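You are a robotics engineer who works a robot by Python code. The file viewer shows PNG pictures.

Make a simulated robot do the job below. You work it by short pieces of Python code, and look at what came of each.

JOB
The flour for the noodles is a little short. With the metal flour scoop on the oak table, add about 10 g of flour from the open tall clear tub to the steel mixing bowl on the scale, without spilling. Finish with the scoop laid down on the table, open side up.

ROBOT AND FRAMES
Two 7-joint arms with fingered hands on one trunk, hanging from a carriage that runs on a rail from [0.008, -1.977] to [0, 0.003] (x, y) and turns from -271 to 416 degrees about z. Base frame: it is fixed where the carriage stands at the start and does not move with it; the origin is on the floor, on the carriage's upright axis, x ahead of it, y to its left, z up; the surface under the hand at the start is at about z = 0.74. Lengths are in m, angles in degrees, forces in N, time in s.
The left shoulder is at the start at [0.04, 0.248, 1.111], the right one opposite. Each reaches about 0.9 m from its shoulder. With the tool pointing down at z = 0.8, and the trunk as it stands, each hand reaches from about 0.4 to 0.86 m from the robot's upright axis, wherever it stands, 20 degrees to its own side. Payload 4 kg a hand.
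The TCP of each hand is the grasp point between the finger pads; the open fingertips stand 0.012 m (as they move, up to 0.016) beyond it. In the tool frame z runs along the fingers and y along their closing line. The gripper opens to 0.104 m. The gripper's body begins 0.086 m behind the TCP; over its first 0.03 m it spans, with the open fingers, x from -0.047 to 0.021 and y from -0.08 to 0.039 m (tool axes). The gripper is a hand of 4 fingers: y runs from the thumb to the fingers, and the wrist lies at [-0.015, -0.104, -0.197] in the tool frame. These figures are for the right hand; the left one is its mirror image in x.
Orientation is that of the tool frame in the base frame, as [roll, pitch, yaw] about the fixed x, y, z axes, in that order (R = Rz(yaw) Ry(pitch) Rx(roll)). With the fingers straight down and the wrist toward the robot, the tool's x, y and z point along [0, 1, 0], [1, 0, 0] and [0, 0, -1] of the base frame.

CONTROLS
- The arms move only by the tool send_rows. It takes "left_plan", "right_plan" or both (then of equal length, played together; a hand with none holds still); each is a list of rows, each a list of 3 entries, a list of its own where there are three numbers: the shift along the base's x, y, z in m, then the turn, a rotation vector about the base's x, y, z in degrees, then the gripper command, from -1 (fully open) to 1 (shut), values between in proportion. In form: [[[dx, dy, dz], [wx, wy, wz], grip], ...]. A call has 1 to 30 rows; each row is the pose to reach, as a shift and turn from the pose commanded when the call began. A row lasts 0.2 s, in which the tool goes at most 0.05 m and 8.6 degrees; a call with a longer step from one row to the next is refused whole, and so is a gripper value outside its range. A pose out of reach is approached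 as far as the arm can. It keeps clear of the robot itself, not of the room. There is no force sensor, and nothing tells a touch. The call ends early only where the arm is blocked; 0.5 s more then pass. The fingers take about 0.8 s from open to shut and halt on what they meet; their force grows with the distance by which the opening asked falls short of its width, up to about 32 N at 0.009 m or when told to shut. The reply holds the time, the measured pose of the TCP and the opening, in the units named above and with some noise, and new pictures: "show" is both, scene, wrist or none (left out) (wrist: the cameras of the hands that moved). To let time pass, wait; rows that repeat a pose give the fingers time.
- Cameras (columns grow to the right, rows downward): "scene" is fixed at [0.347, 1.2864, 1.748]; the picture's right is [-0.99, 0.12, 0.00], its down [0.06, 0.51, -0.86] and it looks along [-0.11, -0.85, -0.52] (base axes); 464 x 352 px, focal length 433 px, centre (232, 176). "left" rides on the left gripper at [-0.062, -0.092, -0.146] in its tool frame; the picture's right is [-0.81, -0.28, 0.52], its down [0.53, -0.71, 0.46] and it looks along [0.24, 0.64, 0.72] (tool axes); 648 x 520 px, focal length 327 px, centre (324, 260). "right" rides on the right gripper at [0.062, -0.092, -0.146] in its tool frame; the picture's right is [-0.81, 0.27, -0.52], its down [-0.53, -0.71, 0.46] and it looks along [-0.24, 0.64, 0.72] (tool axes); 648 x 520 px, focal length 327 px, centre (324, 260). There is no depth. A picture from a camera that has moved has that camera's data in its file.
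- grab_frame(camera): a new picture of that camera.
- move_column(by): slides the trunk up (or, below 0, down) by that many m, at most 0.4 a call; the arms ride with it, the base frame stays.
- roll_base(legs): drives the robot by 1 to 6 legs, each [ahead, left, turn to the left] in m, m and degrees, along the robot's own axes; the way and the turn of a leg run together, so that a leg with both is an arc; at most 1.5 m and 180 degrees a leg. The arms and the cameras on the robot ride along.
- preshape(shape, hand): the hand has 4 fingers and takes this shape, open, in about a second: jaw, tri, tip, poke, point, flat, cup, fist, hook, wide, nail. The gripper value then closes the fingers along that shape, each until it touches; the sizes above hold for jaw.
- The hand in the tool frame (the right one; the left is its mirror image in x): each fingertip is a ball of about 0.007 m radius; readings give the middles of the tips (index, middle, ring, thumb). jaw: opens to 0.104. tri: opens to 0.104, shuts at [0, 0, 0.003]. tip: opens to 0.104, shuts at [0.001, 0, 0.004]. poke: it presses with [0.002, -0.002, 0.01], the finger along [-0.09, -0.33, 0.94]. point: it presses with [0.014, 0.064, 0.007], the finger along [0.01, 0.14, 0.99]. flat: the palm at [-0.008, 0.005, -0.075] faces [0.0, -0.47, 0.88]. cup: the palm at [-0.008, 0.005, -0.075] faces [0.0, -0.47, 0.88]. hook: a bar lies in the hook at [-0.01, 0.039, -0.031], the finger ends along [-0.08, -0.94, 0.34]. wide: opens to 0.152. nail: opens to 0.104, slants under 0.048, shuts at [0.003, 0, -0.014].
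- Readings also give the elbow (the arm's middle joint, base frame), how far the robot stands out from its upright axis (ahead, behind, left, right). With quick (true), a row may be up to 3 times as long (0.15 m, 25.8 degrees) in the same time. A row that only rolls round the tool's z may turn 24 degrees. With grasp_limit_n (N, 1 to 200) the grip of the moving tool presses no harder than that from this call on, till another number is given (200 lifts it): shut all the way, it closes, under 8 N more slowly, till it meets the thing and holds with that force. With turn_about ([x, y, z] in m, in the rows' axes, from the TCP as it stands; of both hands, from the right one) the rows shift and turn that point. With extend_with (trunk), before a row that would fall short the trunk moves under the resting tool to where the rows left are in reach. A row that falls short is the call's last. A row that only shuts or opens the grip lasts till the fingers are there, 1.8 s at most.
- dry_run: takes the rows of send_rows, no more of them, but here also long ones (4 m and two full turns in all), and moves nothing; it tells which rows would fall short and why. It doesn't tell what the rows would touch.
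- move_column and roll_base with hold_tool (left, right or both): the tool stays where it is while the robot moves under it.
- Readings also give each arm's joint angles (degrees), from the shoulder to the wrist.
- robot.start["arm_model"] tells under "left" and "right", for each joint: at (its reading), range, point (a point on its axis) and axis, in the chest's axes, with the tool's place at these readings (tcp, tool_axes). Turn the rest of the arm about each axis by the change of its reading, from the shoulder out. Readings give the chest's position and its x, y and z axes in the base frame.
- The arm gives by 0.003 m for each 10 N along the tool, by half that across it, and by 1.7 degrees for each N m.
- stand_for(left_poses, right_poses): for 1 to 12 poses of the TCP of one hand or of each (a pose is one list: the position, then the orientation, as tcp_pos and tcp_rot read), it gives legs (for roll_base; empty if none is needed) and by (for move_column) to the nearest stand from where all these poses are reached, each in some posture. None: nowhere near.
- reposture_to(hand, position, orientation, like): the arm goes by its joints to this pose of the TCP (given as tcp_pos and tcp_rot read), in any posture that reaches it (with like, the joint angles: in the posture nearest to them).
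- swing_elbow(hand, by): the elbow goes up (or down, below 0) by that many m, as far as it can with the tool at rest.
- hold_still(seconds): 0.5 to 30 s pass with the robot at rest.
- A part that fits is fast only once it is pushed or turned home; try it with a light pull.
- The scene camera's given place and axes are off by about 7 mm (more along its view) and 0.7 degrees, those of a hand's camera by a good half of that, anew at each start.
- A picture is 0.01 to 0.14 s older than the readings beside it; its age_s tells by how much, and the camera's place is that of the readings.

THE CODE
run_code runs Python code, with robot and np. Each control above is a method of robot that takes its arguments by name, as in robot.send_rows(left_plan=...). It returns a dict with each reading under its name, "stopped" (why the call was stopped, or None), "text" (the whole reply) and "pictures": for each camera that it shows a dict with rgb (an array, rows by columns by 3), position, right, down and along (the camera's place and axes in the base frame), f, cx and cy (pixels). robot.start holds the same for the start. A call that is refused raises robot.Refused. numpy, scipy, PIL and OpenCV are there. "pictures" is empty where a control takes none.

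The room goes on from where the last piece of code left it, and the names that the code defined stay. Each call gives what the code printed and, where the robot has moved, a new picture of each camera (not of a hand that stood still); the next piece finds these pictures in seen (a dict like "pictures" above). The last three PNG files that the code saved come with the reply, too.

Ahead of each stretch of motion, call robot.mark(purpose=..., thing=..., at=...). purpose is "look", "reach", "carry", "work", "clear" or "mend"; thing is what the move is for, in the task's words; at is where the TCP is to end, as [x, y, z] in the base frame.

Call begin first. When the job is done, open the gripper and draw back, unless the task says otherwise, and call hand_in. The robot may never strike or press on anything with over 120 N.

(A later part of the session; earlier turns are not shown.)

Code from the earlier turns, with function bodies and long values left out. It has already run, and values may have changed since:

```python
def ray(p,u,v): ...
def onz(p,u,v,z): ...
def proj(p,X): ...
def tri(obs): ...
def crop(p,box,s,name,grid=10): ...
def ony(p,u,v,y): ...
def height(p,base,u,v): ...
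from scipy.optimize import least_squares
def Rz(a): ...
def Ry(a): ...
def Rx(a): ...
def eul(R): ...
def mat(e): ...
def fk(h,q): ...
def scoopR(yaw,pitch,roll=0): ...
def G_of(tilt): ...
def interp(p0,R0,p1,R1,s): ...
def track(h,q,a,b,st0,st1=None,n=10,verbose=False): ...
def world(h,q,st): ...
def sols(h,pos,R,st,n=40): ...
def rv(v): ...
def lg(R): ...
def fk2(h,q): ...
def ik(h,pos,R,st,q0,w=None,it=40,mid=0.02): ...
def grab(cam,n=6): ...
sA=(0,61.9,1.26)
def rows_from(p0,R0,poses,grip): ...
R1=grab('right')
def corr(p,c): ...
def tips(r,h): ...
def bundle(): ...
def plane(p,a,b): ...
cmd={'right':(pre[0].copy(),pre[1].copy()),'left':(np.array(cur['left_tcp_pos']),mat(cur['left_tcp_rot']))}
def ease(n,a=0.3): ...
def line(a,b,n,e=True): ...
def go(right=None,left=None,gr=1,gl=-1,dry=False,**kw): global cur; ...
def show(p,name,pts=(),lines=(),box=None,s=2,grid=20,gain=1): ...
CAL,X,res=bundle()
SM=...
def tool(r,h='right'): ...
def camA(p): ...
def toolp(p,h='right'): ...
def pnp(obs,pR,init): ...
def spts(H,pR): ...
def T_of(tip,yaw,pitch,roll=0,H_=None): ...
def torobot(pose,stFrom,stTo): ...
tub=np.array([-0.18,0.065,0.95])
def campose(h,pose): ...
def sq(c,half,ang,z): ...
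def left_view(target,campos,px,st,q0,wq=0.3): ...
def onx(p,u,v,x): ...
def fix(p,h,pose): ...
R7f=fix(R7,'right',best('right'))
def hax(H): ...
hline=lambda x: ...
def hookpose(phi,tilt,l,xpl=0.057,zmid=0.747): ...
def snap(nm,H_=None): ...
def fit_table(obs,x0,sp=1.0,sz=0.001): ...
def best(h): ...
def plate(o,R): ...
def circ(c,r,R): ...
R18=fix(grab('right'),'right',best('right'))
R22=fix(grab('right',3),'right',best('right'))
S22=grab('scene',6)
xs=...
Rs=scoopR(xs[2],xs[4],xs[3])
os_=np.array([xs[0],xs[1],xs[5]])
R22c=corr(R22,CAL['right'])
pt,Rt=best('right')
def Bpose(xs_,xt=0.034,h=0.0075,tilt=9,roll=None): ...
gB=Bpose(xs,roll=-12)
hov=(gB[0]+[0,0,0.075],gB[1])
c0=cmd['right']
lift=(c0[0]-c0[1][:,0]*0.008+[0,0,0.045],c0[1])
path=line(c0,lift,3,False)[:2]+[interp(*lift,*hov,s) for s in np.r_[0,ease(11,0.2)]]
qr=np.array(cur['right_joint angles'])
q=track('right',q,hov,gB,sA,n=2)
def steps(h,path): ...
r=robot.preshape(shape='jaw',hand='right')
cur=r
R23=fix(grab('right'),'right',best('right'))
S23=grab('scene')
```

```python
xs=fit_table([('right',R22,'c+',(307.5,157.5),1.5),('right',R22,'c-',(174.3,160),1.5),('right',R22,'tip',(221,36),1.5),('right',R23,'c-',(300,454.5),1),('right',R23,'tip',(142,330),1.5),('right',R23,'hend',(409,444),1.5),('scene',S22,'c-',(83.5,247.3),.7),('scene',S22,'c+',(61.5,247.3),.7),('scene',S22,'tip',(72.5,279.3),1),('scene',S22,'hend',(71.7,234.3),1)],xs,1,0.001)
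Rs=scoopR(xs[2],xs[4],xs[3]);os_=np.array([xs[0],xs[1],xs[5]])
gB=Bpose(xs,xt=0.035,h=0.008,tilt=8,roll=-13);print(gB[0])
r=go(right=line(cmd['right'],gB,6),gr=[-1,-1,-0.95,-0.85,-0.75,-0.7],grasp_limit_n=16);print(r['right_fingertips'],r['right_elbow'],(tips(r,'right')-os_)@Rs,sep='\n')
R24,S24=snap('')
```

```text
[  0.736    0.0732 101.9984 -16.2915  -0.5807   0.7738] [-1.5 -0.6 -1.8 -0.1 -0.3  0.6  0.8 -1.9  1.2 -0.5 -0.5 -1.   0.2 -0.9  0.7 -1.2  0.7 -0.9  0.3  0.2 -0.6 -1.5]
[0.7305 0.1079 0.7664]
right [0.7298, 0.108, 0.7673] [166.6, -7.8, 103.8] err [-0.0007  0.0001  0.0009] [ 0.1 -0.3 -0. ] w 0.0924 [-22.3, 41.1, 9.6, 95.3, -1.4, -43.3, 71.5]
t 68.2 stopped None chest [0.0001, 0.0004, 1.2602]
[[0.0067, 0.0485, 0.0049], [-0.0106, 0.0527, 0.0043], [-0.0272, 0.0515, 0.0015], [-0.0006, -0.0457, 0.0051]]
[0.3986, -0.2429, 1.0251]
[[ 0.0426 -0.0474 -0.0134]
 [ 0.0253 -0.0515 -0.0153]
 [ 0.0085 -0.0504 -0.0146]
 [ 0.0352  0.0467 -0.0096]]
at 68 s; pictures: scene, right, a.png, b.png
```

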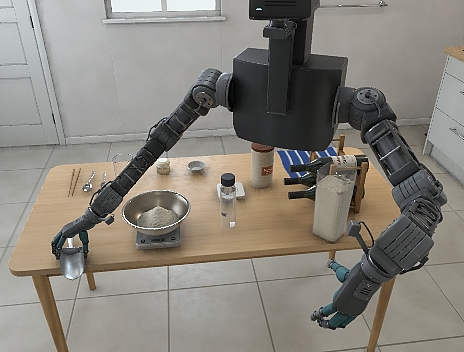

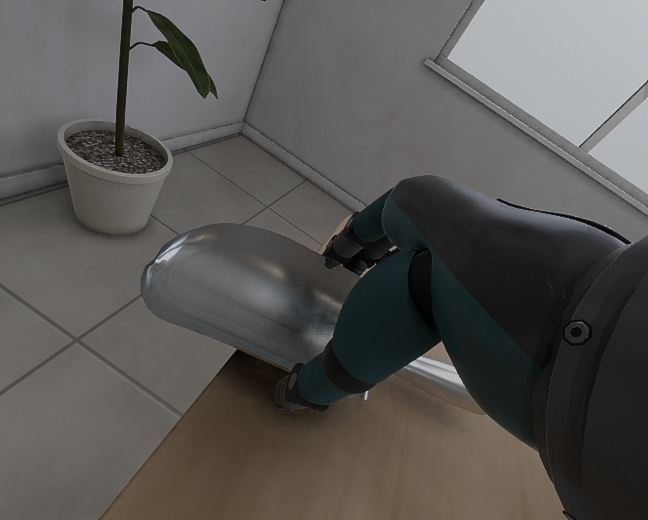

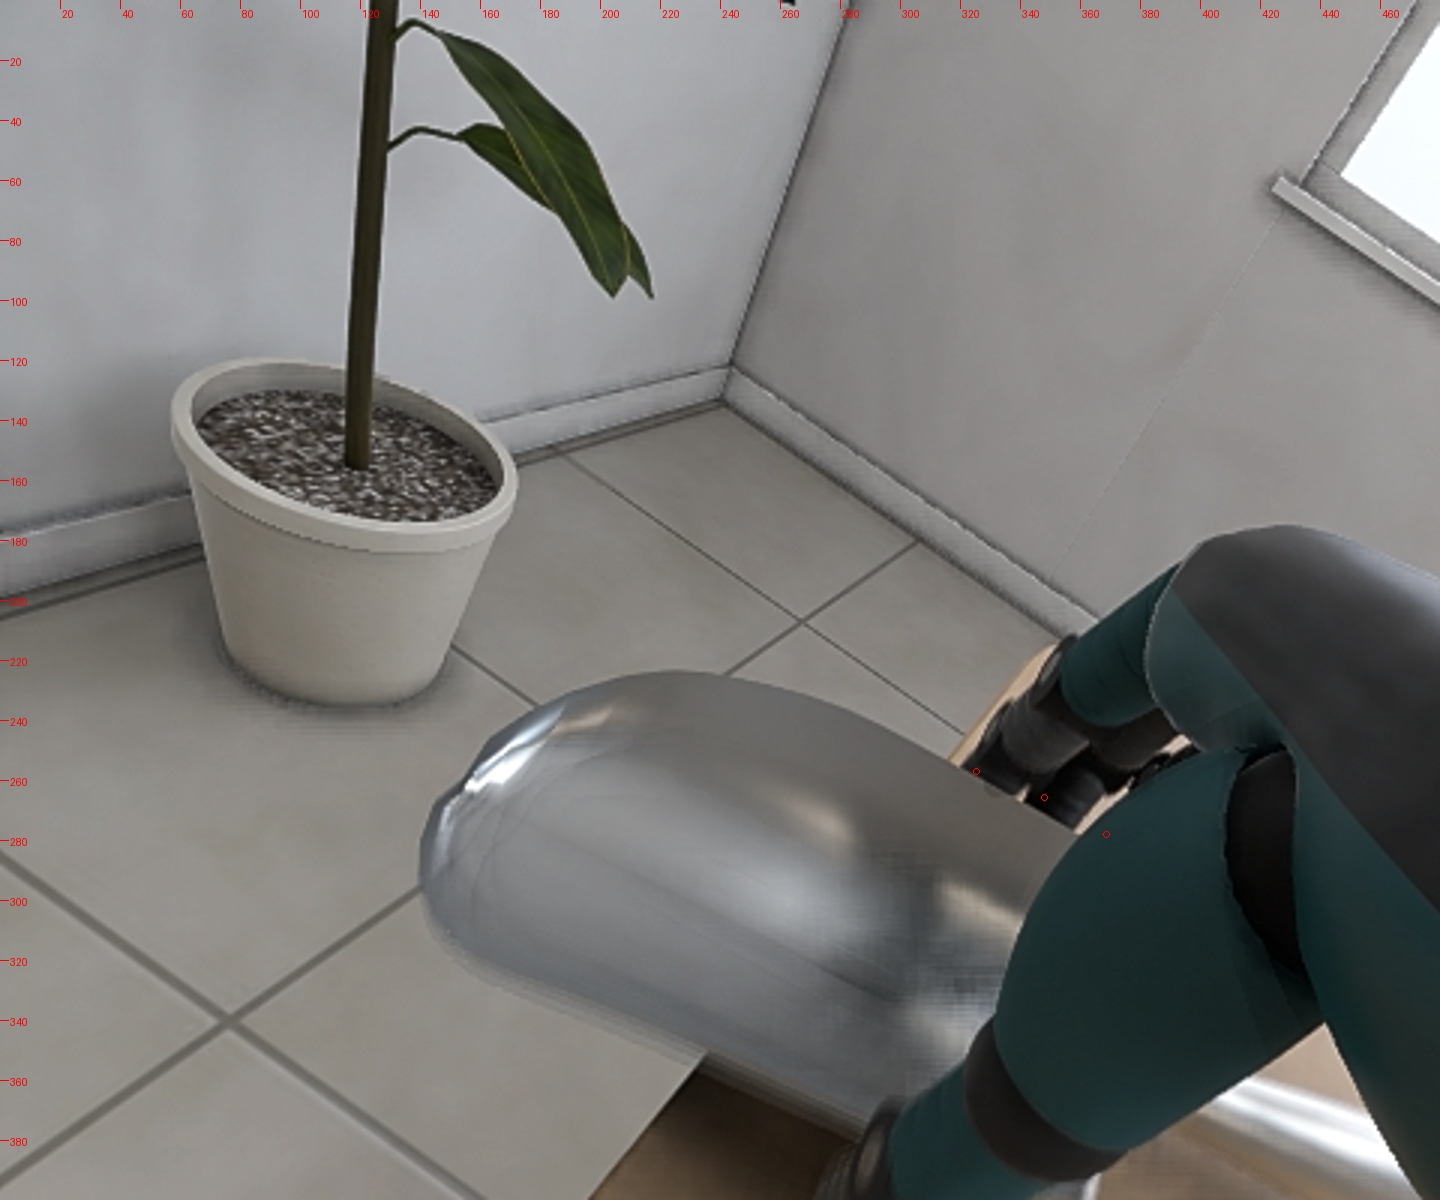

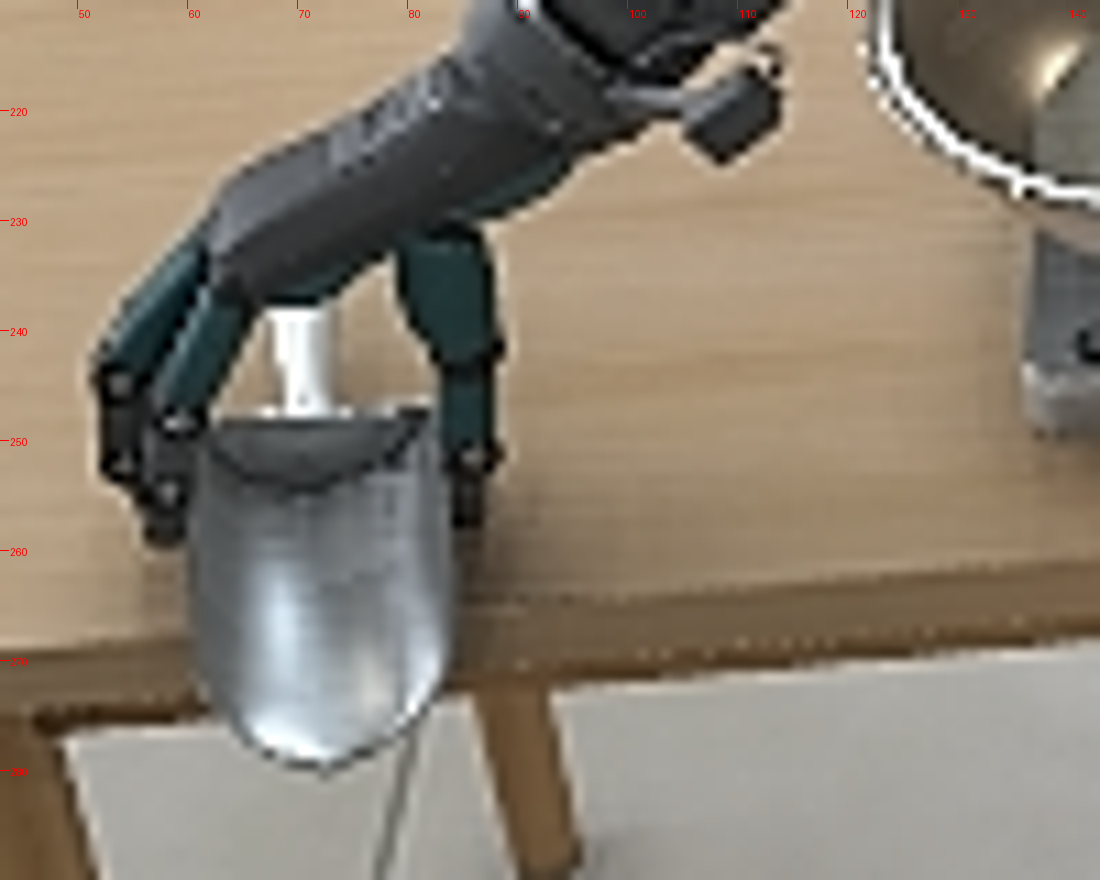

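```python
r=go(right=[gB]*4,gr=[-0.5,-0.35,-0.2,1],grasp_limit_n=16);print(r['right_fingertips'],(tips(r,'right')-os_)@Rs,sep='\n')
def snap2(H_=None,box=(100,180,520,480)):
    robot.grab_frame(camera='right')
    Rp=fix(grab('right',3),'right',best('right'));Sp=grab('scene',5)
    show(corr(Rp,CAL['right']),'a.png',pts=list(tips(cur,'right'))+([] if H_ is None else spts(H_,Rp)),box=box,s=3,gain=1.3)
    c=proj(corr(Sp,CAL['scene']),cur['right_tcp_pos'])[0].round().astype(int)
    crop(Sp,(c[0]-45,c[1]-45,c[0]+55,c[1]+40),11,'b.png',10)
    return Rp,Sp
R25,S25=snap2()
```

```text
right [0.7299, 0.1083, 0.7647] [166.6, -7.8, 103.8] err [-0.0006  0.0004 -0.0017] [ 0.1 -0.3 -0. ] w 0.0615 [-22.2, 41.0, 9.6, 95.1, -1.4, -43.1, 71.5]
t 69.7 stopped None chest [-0.0001, 0.0005, 1.2601]
[[0.0063, 0.0395, 0.0041], [-0.0111, 0.0391, 0.0036], [-0.0273, 0.0384, -0.0004], [0.0007, -0.0366, 0.0029]]
[[ 0.0423 -0.0379 -0.0148]
 [ 0.025  -0.0374 -0.0165]
 [ 0.0084 -0.0368 -0.0146]
 [ 0.0365  0.0381 -0.0103]]
at 70 s; pictures: scene, right, a.png, b.png
```

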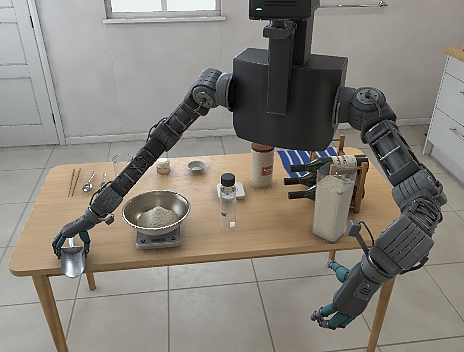

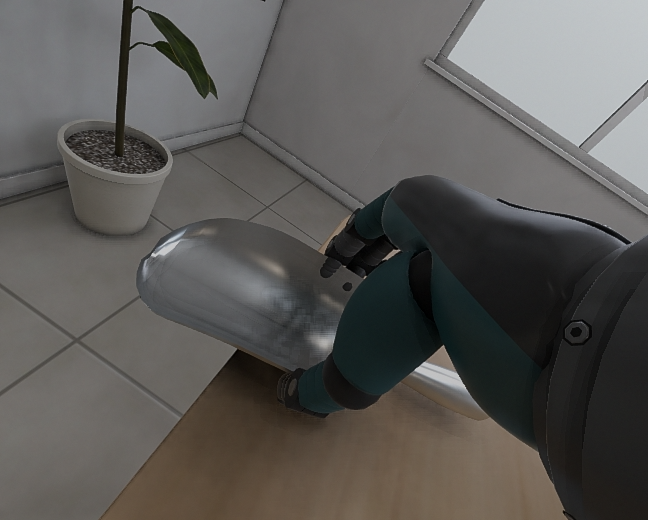

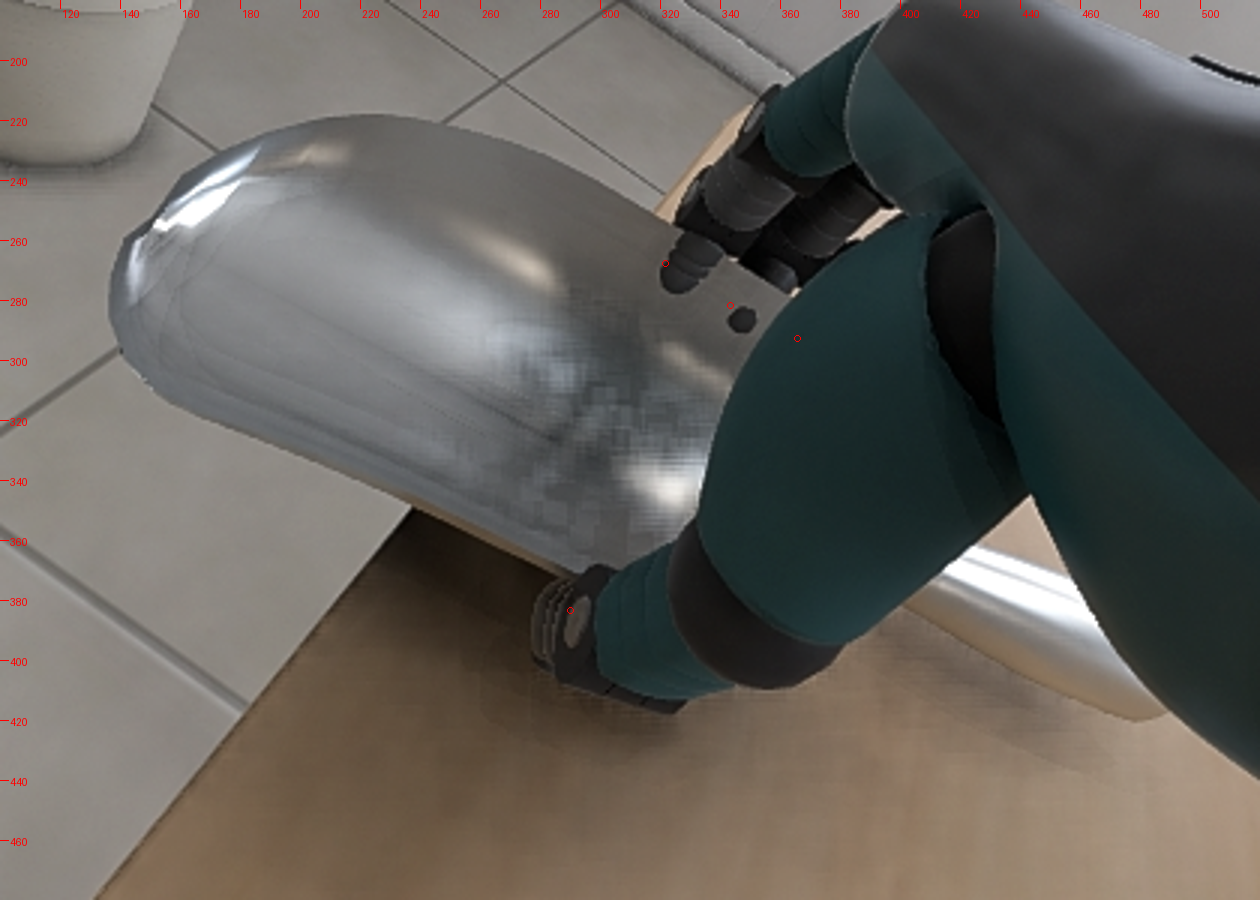

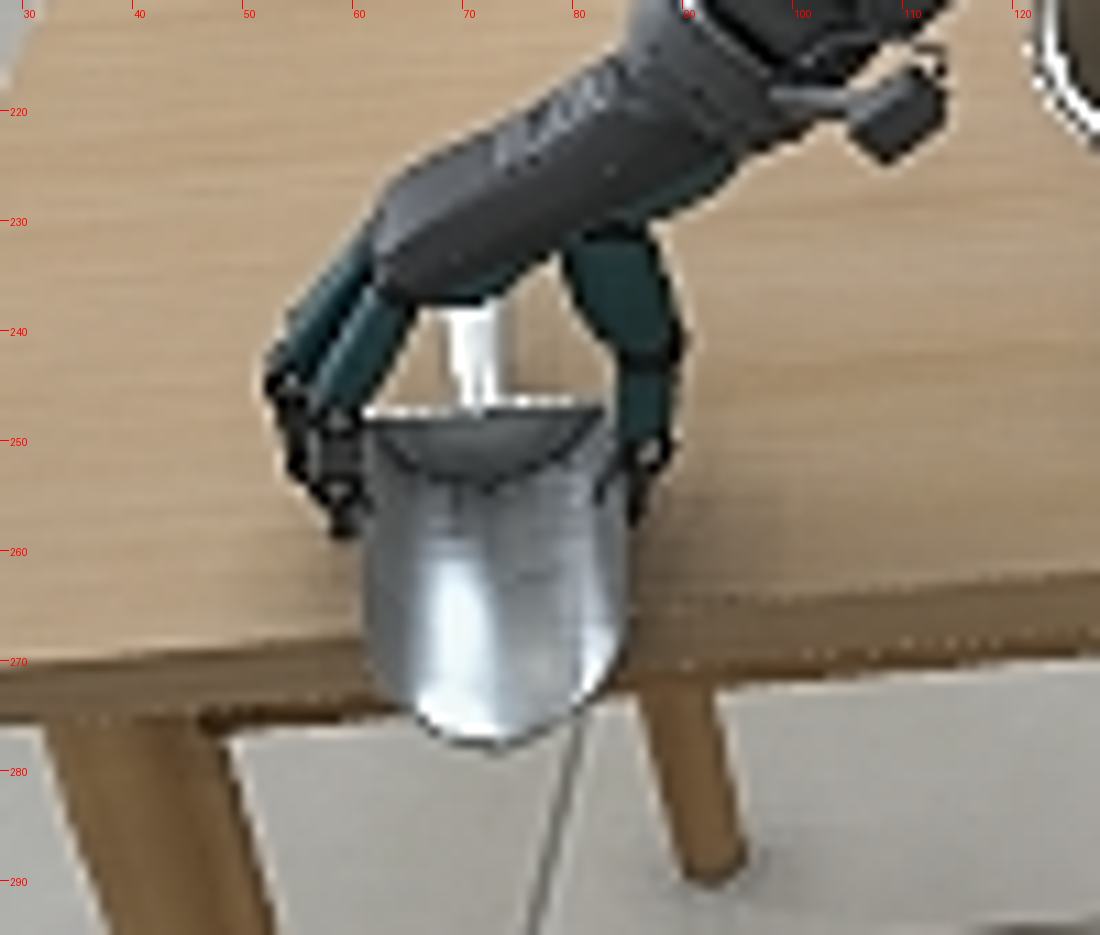

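```python
robot.mark(purpose="carry",thing="metal flour scoop",at=[0.74,0.03,0.795])
g7=(np.array([0.742,0.03,0.795]),Rz(8)@gB[1])
path=[]
for s in ease(7):
    p,R=interp(*gB,*g7,s);p[2]=gB[0][2]+(g7[0][2]-gB[0][2])*s**0.7;path.append((p,R))
r=go(right=path,gr=1);print(r['right_fingertips'])
R26,S26=snap2()
r=robot.hold_still(seconds=2);cur=r;print(r['right_fingertips'],r['right_gripper_width'])
R27=fix(grab('right',3),'right',best('right'))
ov=np.stack([R25['rgb'][...,1],R26['rgb'][...,1],R27['rgb'][...,1]],-1)
crop(np.clip(ov*1.4,0,255).astype(np.uint8),(100,180,520,480),3,'c.png',20)
```

```text
right [0.7415, 0.0296, 0.7948] [166.7, -7.9, 111.6] err [-0.0005 -0.0004 -0.0002] [ 0.2 -0.1 -0.2] w 0.0615 [-44.0, 50.1, 22.8, 98.8, 12.0, -29.0, 67.5]
t 71.5 stopped None chest [0.0, 0.0004, 1.2603]
[[0.0063, 0.0395, 0.0041], [-0.0111, 0.0391, 0.0036], [-0.0273, 0.0384, -0.0004], [-0.0003, -0.0366, 0.0034]]
[[0.0063, 0.0395, 0.0041], [-0.0111, 0.0391, 0.0036], [-0.0273, 0.0384, -0.0004], [-0.0003, -0.0366, 0.0034]] 0.0615
at 73 s; pictures: scene, right, a.png, b.png, c.png
```

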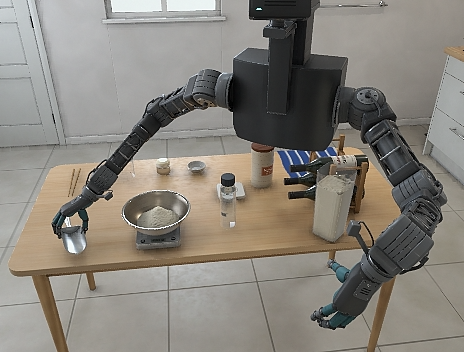

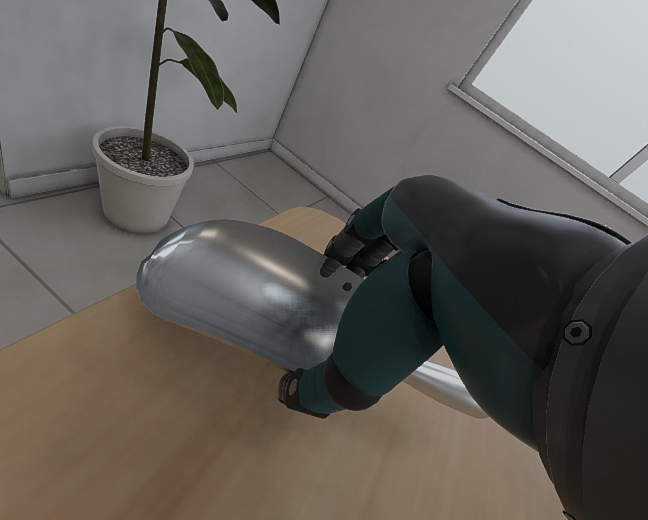

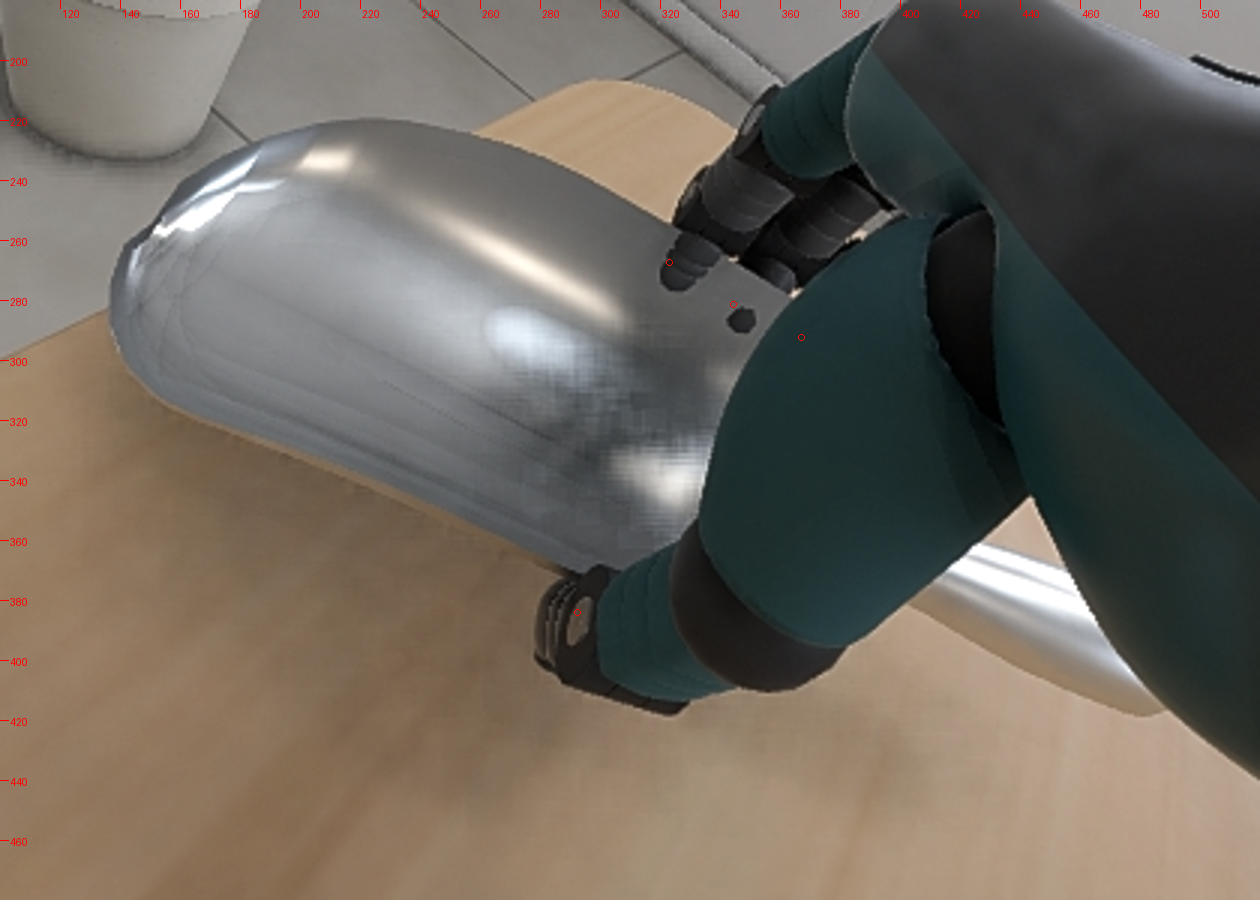

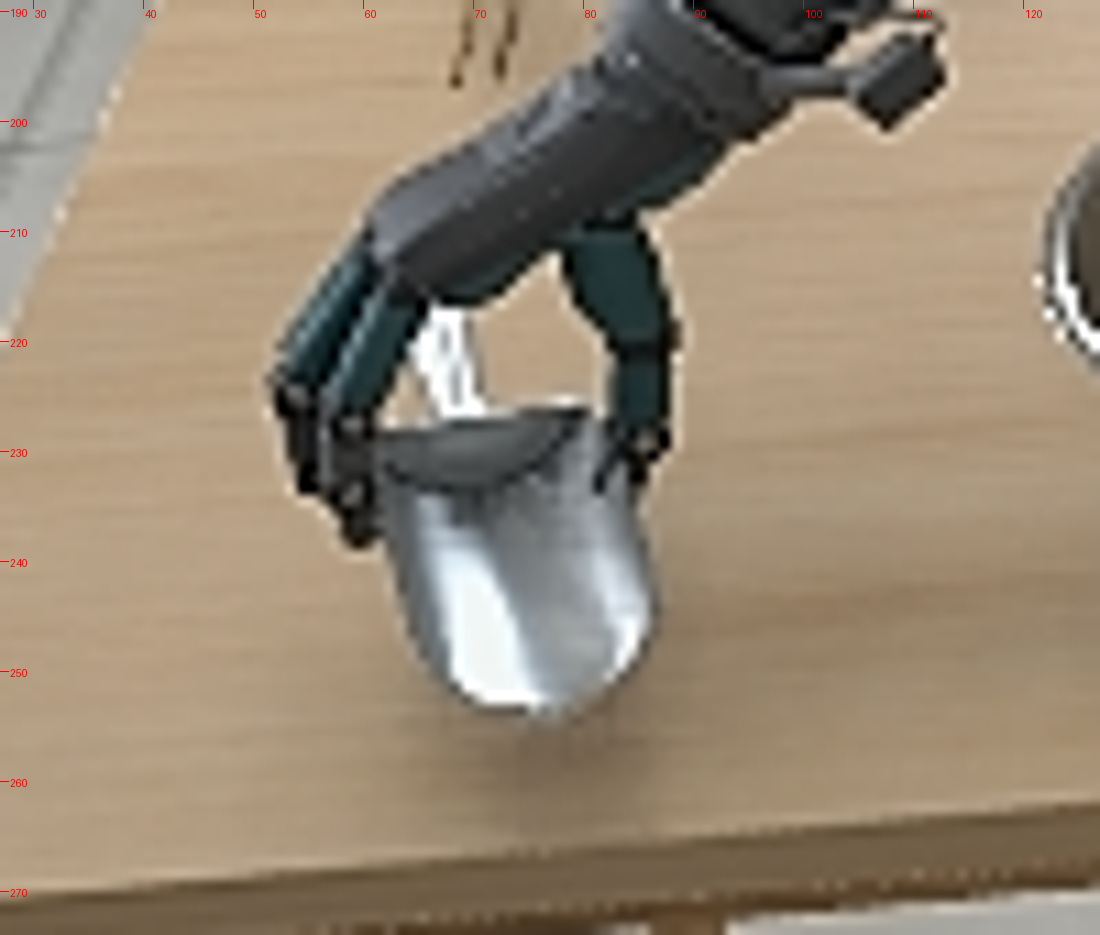

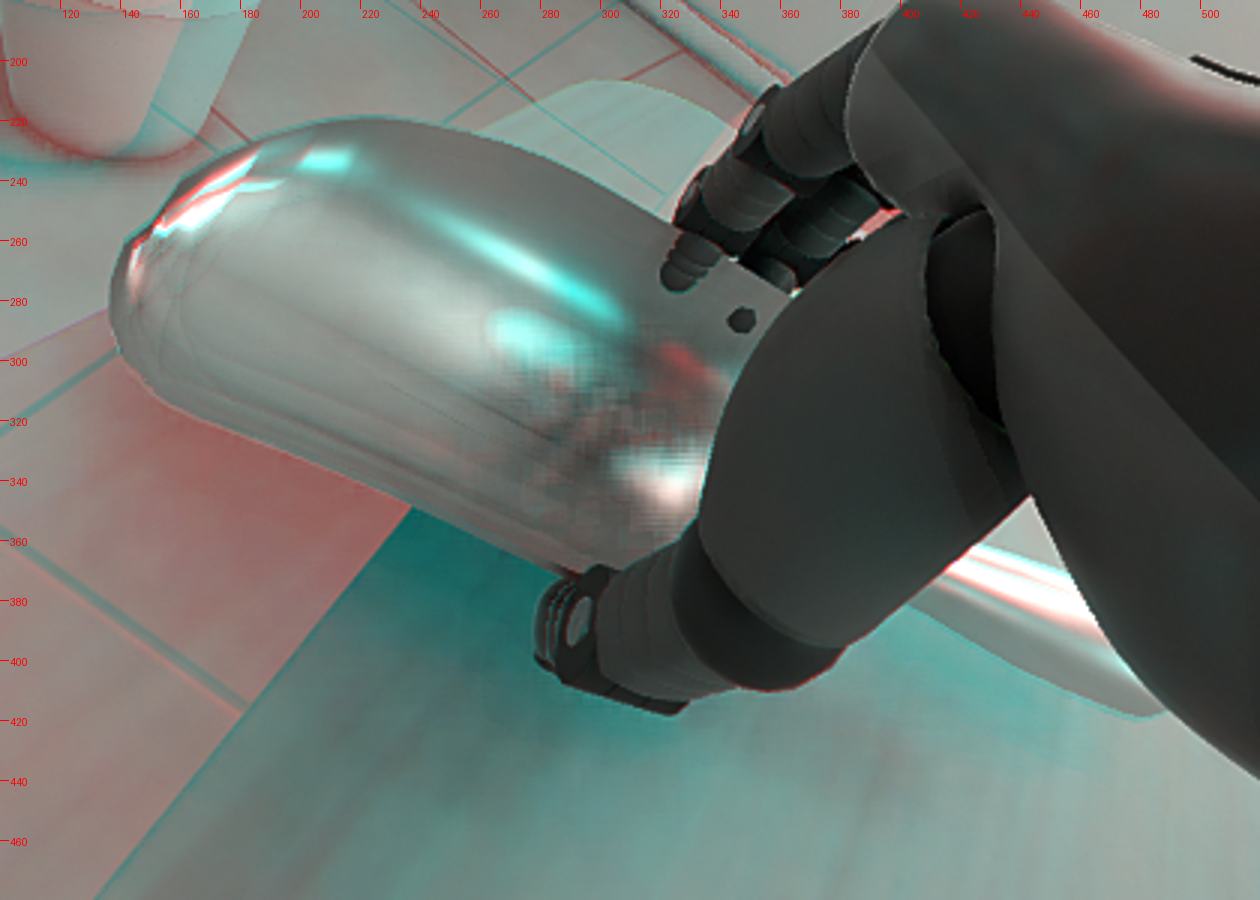

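```python
from scipy.interpolate import PchipInterpolator
O={'R1':(R1,[(200,281),(164,263),(140,254.4),(122,251),(106,253.4),(90,261),(76,273),(70,280),(61,288),(56,303),(58,317),(66,328),(90,341),(140,361.4)],dict(zip(['c+','c-','tip'],[(241,303.5),(200.5,383.3),(73,277)])),[0.7367,0.0566,189,-11,0,0.7753]),
'R7':(R7f,[(206.7,255),(180,239.3),(153.3,230),(133.3,227),(106.7,230.7),(85,239.3),(60,255),(53.3,271.7),(60,288.3),(100,310)],dict(zip(['c+','c-','tip'],[(265,294.5),(218.5,372),(74,249.5)])),[0.792,0.0647,157.7,9,0,0.775]),
'R18':(R18,[(200,207.3),(160,185),(133.3,176),(110,173.3),(76.7,179.3),(51.7,190.7),(23.3,215),(15.3,240),(20,260),(40,276),(133.3,321.7)],dict(zip(['c+','c-','tip'],[(274,258.7),(217.5,359.7),(41,205.5)])),[0.763,0.0172,155.8,-12,0,0.775]),
'R22':(R22,[(166.7,106.7),(163,56.7),(165,36),(183.3,30.3),(208.3,30.3),(235,33),(270,41.7),(283.3,52.7),(292.7,75)],dict(zip(['c+','c-','tip','hend'],[(307.5,157.5),(174.3,160),(221,36),(264,303)])),[0.7374,0.074,102.2,-15.5,0,0.774]),
'R26':(R26,[(326.7,256),(365,277.3),(286.7,236.7),(256.7,224.3),(223.3,219.7),(190,225.7),(161.7,240),(141.7,261),(136.7,281.7),(143.3,304),(156.7,315),(206.7,332.7),(250,350),(291.7,370)],{'tip':(150,254.7)},None)}
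pt,Rt=toolp(R26);Hi=(np.array([-0.034,0.001,-0.004]),np.diag([1,-1,-1.])@scoopR(0,6,0));e_=eul(Rt@Hi[1]);o_=pt+Rt@Hi[0]
O['R26']=O['R26'][:3]+([o_[0],o_[1],e_[2],e_[0],e_[1],o_[2]],)
K0=np.array([[0.06,0.035,0],[0.085,0.035,-0.002],[0.105,0.033,-0.007],[0.119,0.027,-0.014],[0.128,0.015,-0.023]])
def rimcurve(K,tip,n=120):
    C=np.vstack([[0,0.035,0],K,tip]);t=np.r_[0,np.cumsum(np.linalg.norm(np.diff(C,axis=0),axis=1))]
    c=PchipInterpolator(t,C)(np.linspace(0,t[-1],n));return np.vstack([c,(c*[1,-1,1])[::-1][1:]])
def d2poly(q,P_):
    a=P_[:-1];b=P_[1:]-a;t=np.clip(((q-a)*b).sum(1)/(b*b).sum(1),0,1);d=q-a-t[:,None]*b;i=np.argmin((d*d).sum(1))
    return np.sign(b[i,0]*d[i,1]-b[i,1]*d[i,0])*np.linalg.norm(d[i])
def f(x):
    K=x[:15].reshape(5,3);tip=np.array([x[15],0,x[16]]);C=rimcurve(K,tip);res=list((K-K0).ravel()/0.004)+[K[0,2]/0.0005]
    M=dict(SM);M['tip']=tip
    for i,(n,(p,out,pts,x0)) in enumerate(O.items()):
        v=x[17+6*i:23+6*i];R=scoopR(v[2],v[4],v[3]);t=np.array([v[0],v[1],v[5]]);pc=corr(p,CAL['right']);P_=proj(pc,t+C@R.T)
        res+=[d2poly(np.array(q),P_)/0.7 for q in out]
        for k,uv in pts.items(): res+=list((proj(pc,t+R@M[k])[0]-uv)/(2 if k=='hend' else 0.8))
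        if n!='R26': res+=[v[4]/0.7,(v[5]-0.7745)/0.0015]
        else:
            hl=proj(pc,np.array([t+R@[xx,0,-0.0151-0.0986*xx] for xx in (0,-0.1)]));res+=[d2poly(np.array(q),hl)/2 for q in [(419,375),(455,390)]]
            sc=corr(S26,CAL['scene'])
            for k,uv in {'c-':(80.3,226.3),'tip':(76,253.3)}.items(): res+=list((proj(sc,t+R@M[k])[0]-uv)/1.0)
    return np.array(res)
x0=np.r_[K0.ravel(),0.13,-0.028,np.concatenate([v[3] for v in O.values()])]
rr=least_squares(f,x0,x_scale=np.r_[[.001]*17,[.001,.001,1,1,1,.001]*5]);x=rr.x
KK=x[:15].reshape(5,3);SM['tip']=np.array([x[15],0,x[16]]);RIM=rimcurve(KK,SM['tip']);print(KK,SM['tip'],x[17:].reshape(-1,6),np.abs(rr.fun).max(),rr.fun.std(),sep='\n')
v=x[-6:];H=(Rt.T@(np.array([v[0],v[1],v[5]])-pt),Rt.T@scoopR(v[2],v[4],v[3]));print(H[0],eul(np.diag([1,-1,-1])@H[1]),H[0]+H[1]@SM['tip'],(np.array(cur['right_fingertips'])-H[0])@H[1])
def srim(pose,H_=None):
    H_=H if H_ is None else H_;return pose[0]+(H_[0]+RIM@H_[1].T)@pose[1].T
show(corr(R27,CAL['right']),'a.png',lines=[srim(toolp(R27))],box=(100,180,520,480),s=3,gain=1.3)
show(corr(S26,CAL['scene']),'b.png',lines=[srim(toolp(R27))],box=(30,190,130,275),s=11,grid=10)
```

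```text
[[ 0.0574  0.0376  0.0003]
 [ 0.0824  0.0376 -0.003 ]
 [ 0.103   0.0361 -0.0105]
 [ 0.1178  0.028  -0.0174]
 [ 0.1289  0.0088 -0.0228]]
[ 0.1293  0.     -0.0269]
[[  0.7367   0.0556 188.3141 -10.2741   0.1228   0.7752]
 [  0.7919   0.0646 157.5337   9.9973   0.3115   0.7741]
 [  0.7627   0.0169 155.1152 -10.2031  -0.0039   0.7764]
 [  0.7376   0.074  102.1662 -14.8086  -0.5425   0.7735]
 [  0.7497  -0.0003 109.596  -10.261    0.0843   0.8064]]
1.9701131393362243
0.7711891209820111
[-0.0291 -0.0001 -0.016 ] [ 2.7898  8.2011 -0.2492] [ 0.0951 -0.0008  0.029 ] [[ 0.038  -0.0401 -0.0129]
 [ 0.0207 -0.0399 -0.0149]
 [ 0.0041 -0.0391 -0.0133]
 [ 0.0311  0.0359 -0.0169]]
at 73 s; pictures: a.png, b.png
```

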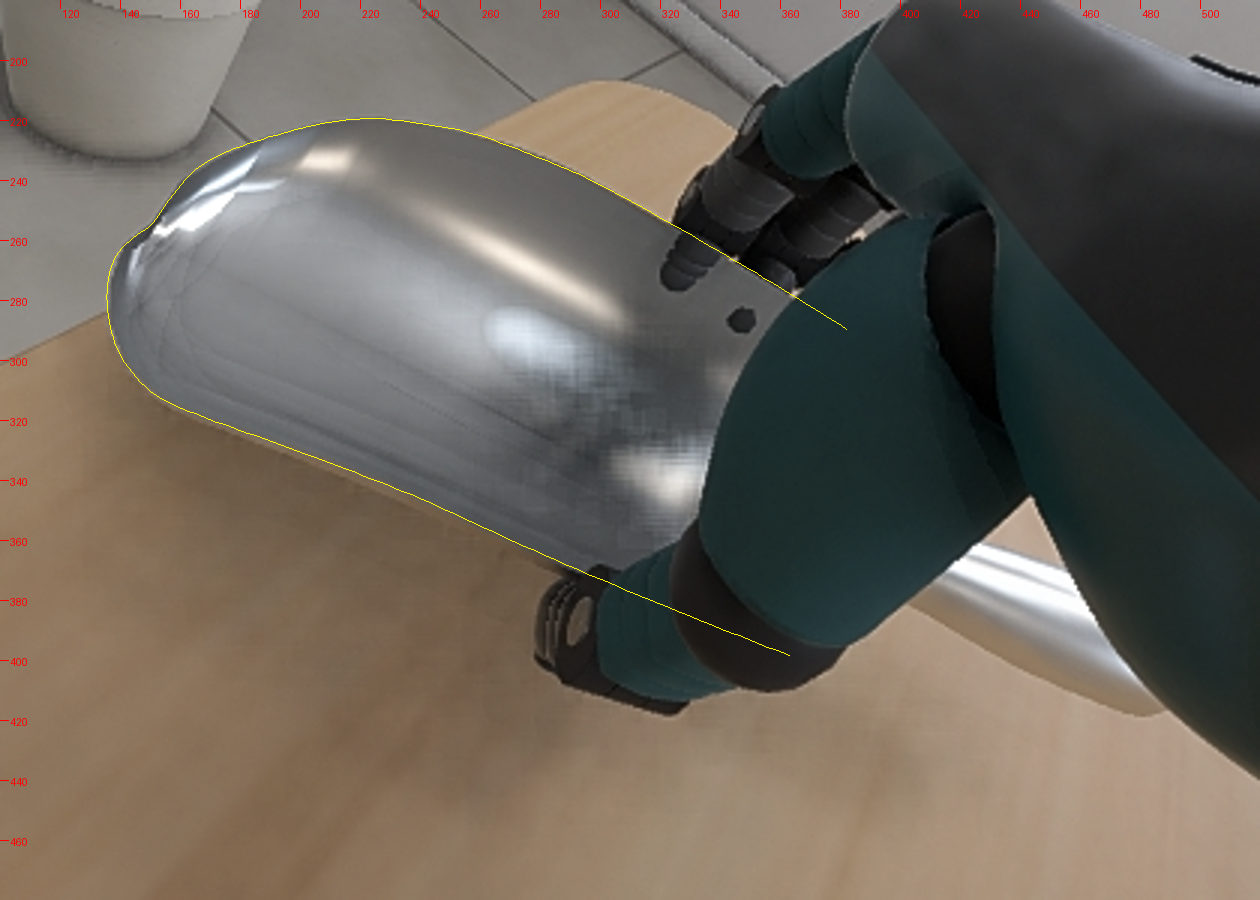

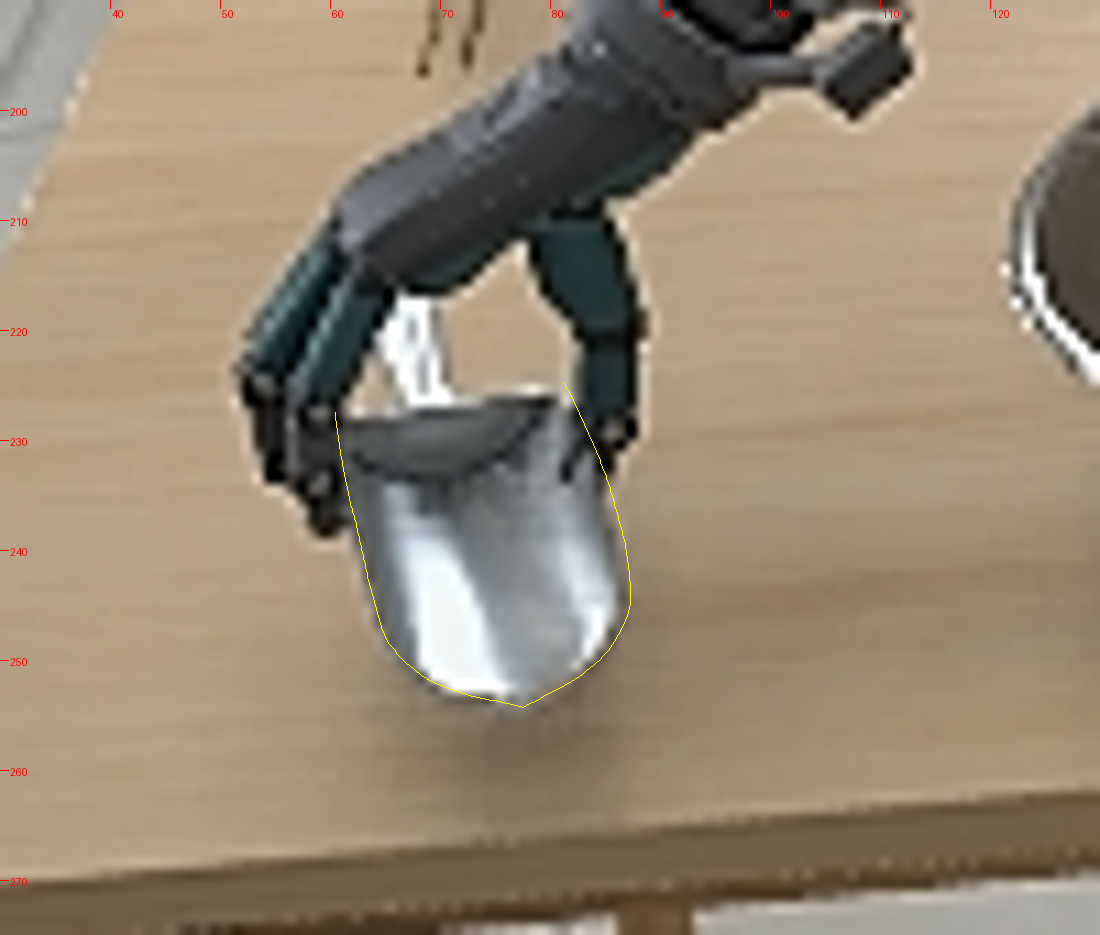

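```python
print(robot.stand_for(right_poses=[[0.3,-1.5,1.1,180,0,90]])['text'])
print(robot.stand_for(right_poses=[[-0.6,-1.2,1.1,180,0,-90]])['text'])
qr=np.array(cur['right_joint angles'])
Cy=T_of([0.66,0.10,1.06],135,5);print(Cy[0])
q=track('right',qr,cmd['right'],Cy,sA)
sB=(-0.5,102,1.26)
a=torobot(Cy,sA,sB);print('after the drive',a[0])
B0=T_of([-0.19,0.055,1.07],221,45)
q1=track('right',q,a,B0,sB,verbose=True)
q1=track('right',q1,B0,T_of(tub,221,62),sB)
q1=track('right',q1,T_of(tub,221,62),T_of(tub+Rz(221)@[0.04,0,0.1],221,0),sB)
print(proj(campose('right',B0),sq(tub,0.05,41,1.012))[:4].round(0).tolist(),proj(campose('right',B0),tub).round(0))
```

```text
legs: [[-0.7861, -0.4246, 0.0]]
by: 0.0
legs: [[-0.5352, -0.2891, 0.0], [0.0, 0.0, -90.0]]
by: 0.0
[0.7286 0.0321 1.0837]
right [-24.  50.  59. 112.  63. -86.   2.] worst 0.0 elbow [ 0.44 -0.26  1.08] wrist [ 0.67 -0.07  1.27] d 0.43
after the drive [ 0.5366 -0.0061  1.0837]
    [-23.  51.  53. 121.  60. -85.   8.] 0.0 0.0 [ 0.51 -0.41  1.08]
    [-21.  56.  45. 129.  56. -84.  16.] 0.0 0.0 [ 0.52 -0.39  1.1 ]
    [-17.  66.  33. 133.  53. -82.  26.] 0.0 0.0 [ 0.53 -0.36  1.14]
    [ -4.  91.  10. 135.  56. -70.  45.] 0.0 0.0 [ 0.55 -0.31  1.27]
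    [-23. 120.  24. 133.  59. -57.  64.] 0.0 0.0 [ 0.48 -0.26  1.41]
    [-33. 134.  35. 129.  61. -58.  69.] 0.0 0.0 [ 0.42 -0.22  1.44]
    [-41. 145.  44. 123.  63. -60.  68.] 0.0 0.0 [ 0.36 -0.18  1.46]
    [-59. 147.  65. 114.  59. -73.  58.] 0.0093 1.3 [ 0.33 -0.13  1.39]
    [-66. 147.  75. 105.  56. -79.  51.] 0.0941 10.4 [ 0.33 -0.12  1.37]
    [-66. 147.  76.  98.  56. -80.  47.] 0.1905 20.0 [ 0.33 -0.12  1.37]
right [-66. 147.  76.  98.  56. -80.  47.] worst 0.2304 elbow [ 0.33 -0.12  1.37] wrist [-0.    0.01  1.36] d 0.49
right [-66. 147.  65. 103.  41. -92.  59.] worst 0.3543 elbow [ 0.33 -0.12  1.36] wrist [ 0.01 -0.    1.28] d 0.468
right [-66. 147.  62.  91.  88. -35.  45.] worst 0.3242 elbow [ 0.33 -0.12  1.36] wrist [0.04 0.07 1.29] d 0.519
[[188.0, 275.0], [105.0, 386.0], [-54.0, 279.0], [102.0, 170.0]] [[ 50. 280.]]
at 73 s; pictures: scene
```

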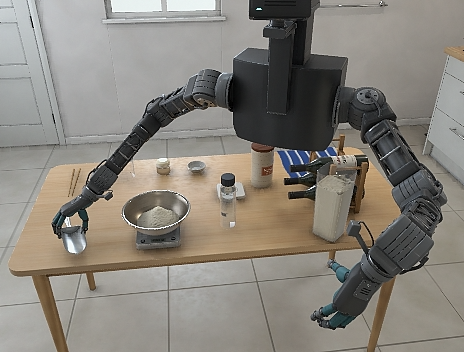

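```python
ql=np.array(cur['left_joint angles'])
qL1,LP1=left_view([-0.18,0.065,0.99],[-0.41,0.08,1.30],(520,275),sB,ql,wq=0.6)
LB=torobot(LP1,sB,sA)
for s in np.linspace(0,1,11):
    st=np.array(sA)*(1-s)+np.array(sB)*s;p,R=torobot(LB,sA,st);t=np.array(cur['left_fingertips'])@R.T+p
    print(round(s,1),np.linalg.norm(t[:,:2]-tub[:2],axis=1).min().round(3),t[:,2].min().round(3),torobot(Cy,sA,st)[0].round(2))
Cy=T_of([0.69,0.11,1.06],135,10)
n=11;pr=[]
for s in ease(n):
    p,R=interp(*cmd['right'],*Cy,s);pr.append((p,interp(*cmd['right'],*Cy,s**1.5)[1]))
pl=line(cmd['left'],LB,n);print(steps('right',pr),steps('left',pl))
t_=robot.dry_run(right_plan=rows_from(*cmd['right'],pr,1),left_plan=rows_from(*cmd['left'],pl,-1))['text'];print(t_)
if t_.startswith('every row'):
    robot.mark(purpose="carry",thing="metal flour scoop to the flour tub",at=B0[0].tolist())
    r=go(right=pr,left=pl);print(r['left_elbow'],r['right_elbow'],r['right_fingertips'])
```

```text
q [  75.   34.  -47.   56.   81. -102.   31.] tcp [-0.392  0.061  1.119] [-140.   23. -154.] cam [-0.409  0.076  1.298] px [[520. 277.]] elbow [-0.47 -0.28  1.21] wrist [-0.5   0.06  1.31] tips [array([-0.4 ,  0.11,  1.08]), array([-0.39,  0.01,  1.15])]
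0.0 0.614 1.073 [0.73 0.03 1.08]
0.1 0.553 1.073 [0.72 0.03 1.08]
0.2 0.491 1.073 [0.72 0.03 1.08]
0.3 0.427 1.073 [0.71 0.03 1.08]
0.4 0.362 1.073 [0.69 0.03 1.08]
0.5 0.299 1.073 [0.67 0.03 1.08]
0.6 0.239 1.073 [0.65 0.03 1.08]
0.7 0.189 1.073 [0.63 0.02 1.08]
0.8 0.161 1.073 [0.6  0.01 1.08]
0.9 0.169 1.073 [0.57 0.01 1.08]
1.0 0.211 1.073 [ 0.54 -0.01  1.08]
(np.float64(0.038659622217702846), np.float64(4.706405992407528)) (np.float64(0.006688091382803304), np.float64(0.9517845010065955))
every row is in reach
left fingertips at the last pose, as now bent (base frame): [[0.092, 0.718, 1.084], [0.077, 0.722, 1.076], [0.062, 0.729, 1.072], [0.037, 0.64, 1.151]]
right fingertips at the last pose, as now bent (base frame): [[0.781, 0.077, 1.09], [0.792, 0.064, 1.09], [0.804, 0.054, 1.095], [0.731, 0.017, 1.087]]
right [0.756, 0.0449, 1.092] [177.3, 2.0, 135.6] err [-0.0009  0.0011  0.    ] [-0.2 -0.1 -0. ] w 0.0614 [-44.5, 62.5, 65.4, 108.2, 68.6, -72.7, 7.7]
left [0.0605, 0.6821, 1.1181] [-140.4, 22.6, 166.0] err [-0.0008 -0.0001 -0.0005] [ 0.  -0.  -0.1] w 0.1035 [72.3, 32.1, -39.3, 56.4, 74.7, -104.8, 30.5]
t 76.0 stopped None chest [-0.0008, 0.0003, 1.2586]
[-0.2068, 0.4734, 1.1957] [0.4654, -0.2926, 1.1609] [[0.0063, 0.0395, 0.0041], [-0.0111, 0.0391, 0.0036], [-0.0273, 0.0384, -0.0004], [-0.0003, -0.0366, 0.0034]]
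at 76 s; pictures: scene, right, left
```

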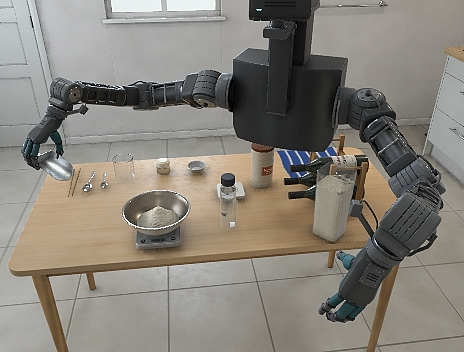

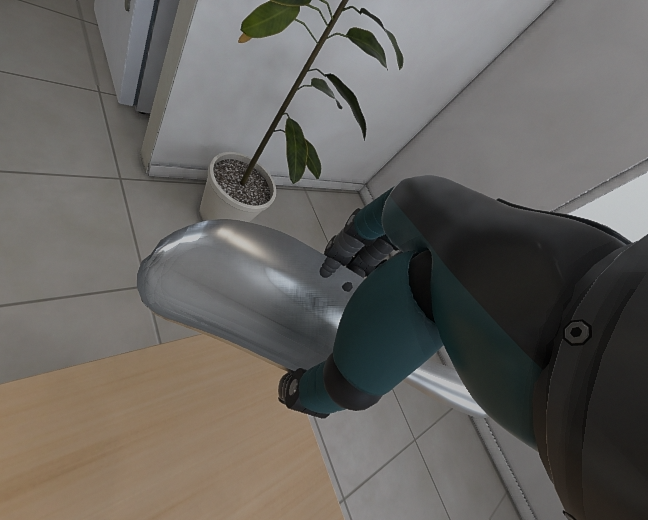

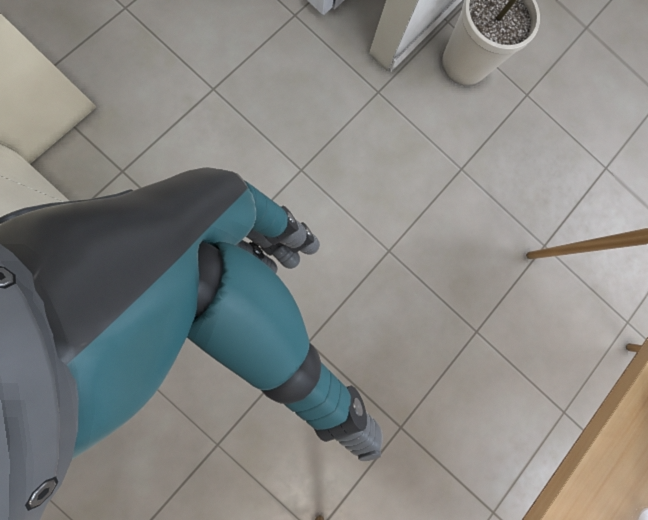

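```python
def stand(): 
    x,y,h=cur['robot x, y, heading'];return (y,h,cur['chest position'][2])
def drive(y,hd):
    global cur
    y0,h0,z=stand();dth=hd-h0
    d=np.array([-0.008/1.98*(y-y0),y-y0,0]);v=Rz(-(h0+dth/2))@d/np.sinc(np.radians(dth)/2/np.pi)
    r=robot.roll_base(legs=[[float(v[0]),float(v[1]),float(dth)]]);cur=r
    print(r['stopped'],r['robot x, y, heading'],r['time'],r['right_tcp_pos'],r['left_tcp_pos'])
    for h in ('right','left'): cmd[h]=tool(r,h)
    return r
r=drive(-0.5,102);print(r['text'][:400])
```

```text
None [0.0048, -0.4947, 101.8] 79.2 [0.5508, 0.0274, 1.0923] [-0.3906, 0.0659, 1.1166]
time: 79.2
left_tcp_pos: [-0.3906, 0.0659, 1.1166]
left_tcp_rot: [-140.2, 22.7, -153.7]
left_gripper_width: 0.1035
left_shape: jaw
left_fingertips: [[-0.0063, 0.0582, 0.0036], [0.0107, 0.0583, 0.0035], [0.0282, 0.0592, -0.0002], [0.0003, -0.0588, 0.0024]]
left_joint angles: [72.4, 32.0, -39.3, 56.2, 74.7, -104.8, 30.4]
left_elbow: [-0.4593, -0.2649, 1.1953]
right_tcp_pos: [0.5508, 0.0274, 1.0923]
at 79 s; pictures: scene, right, left
```

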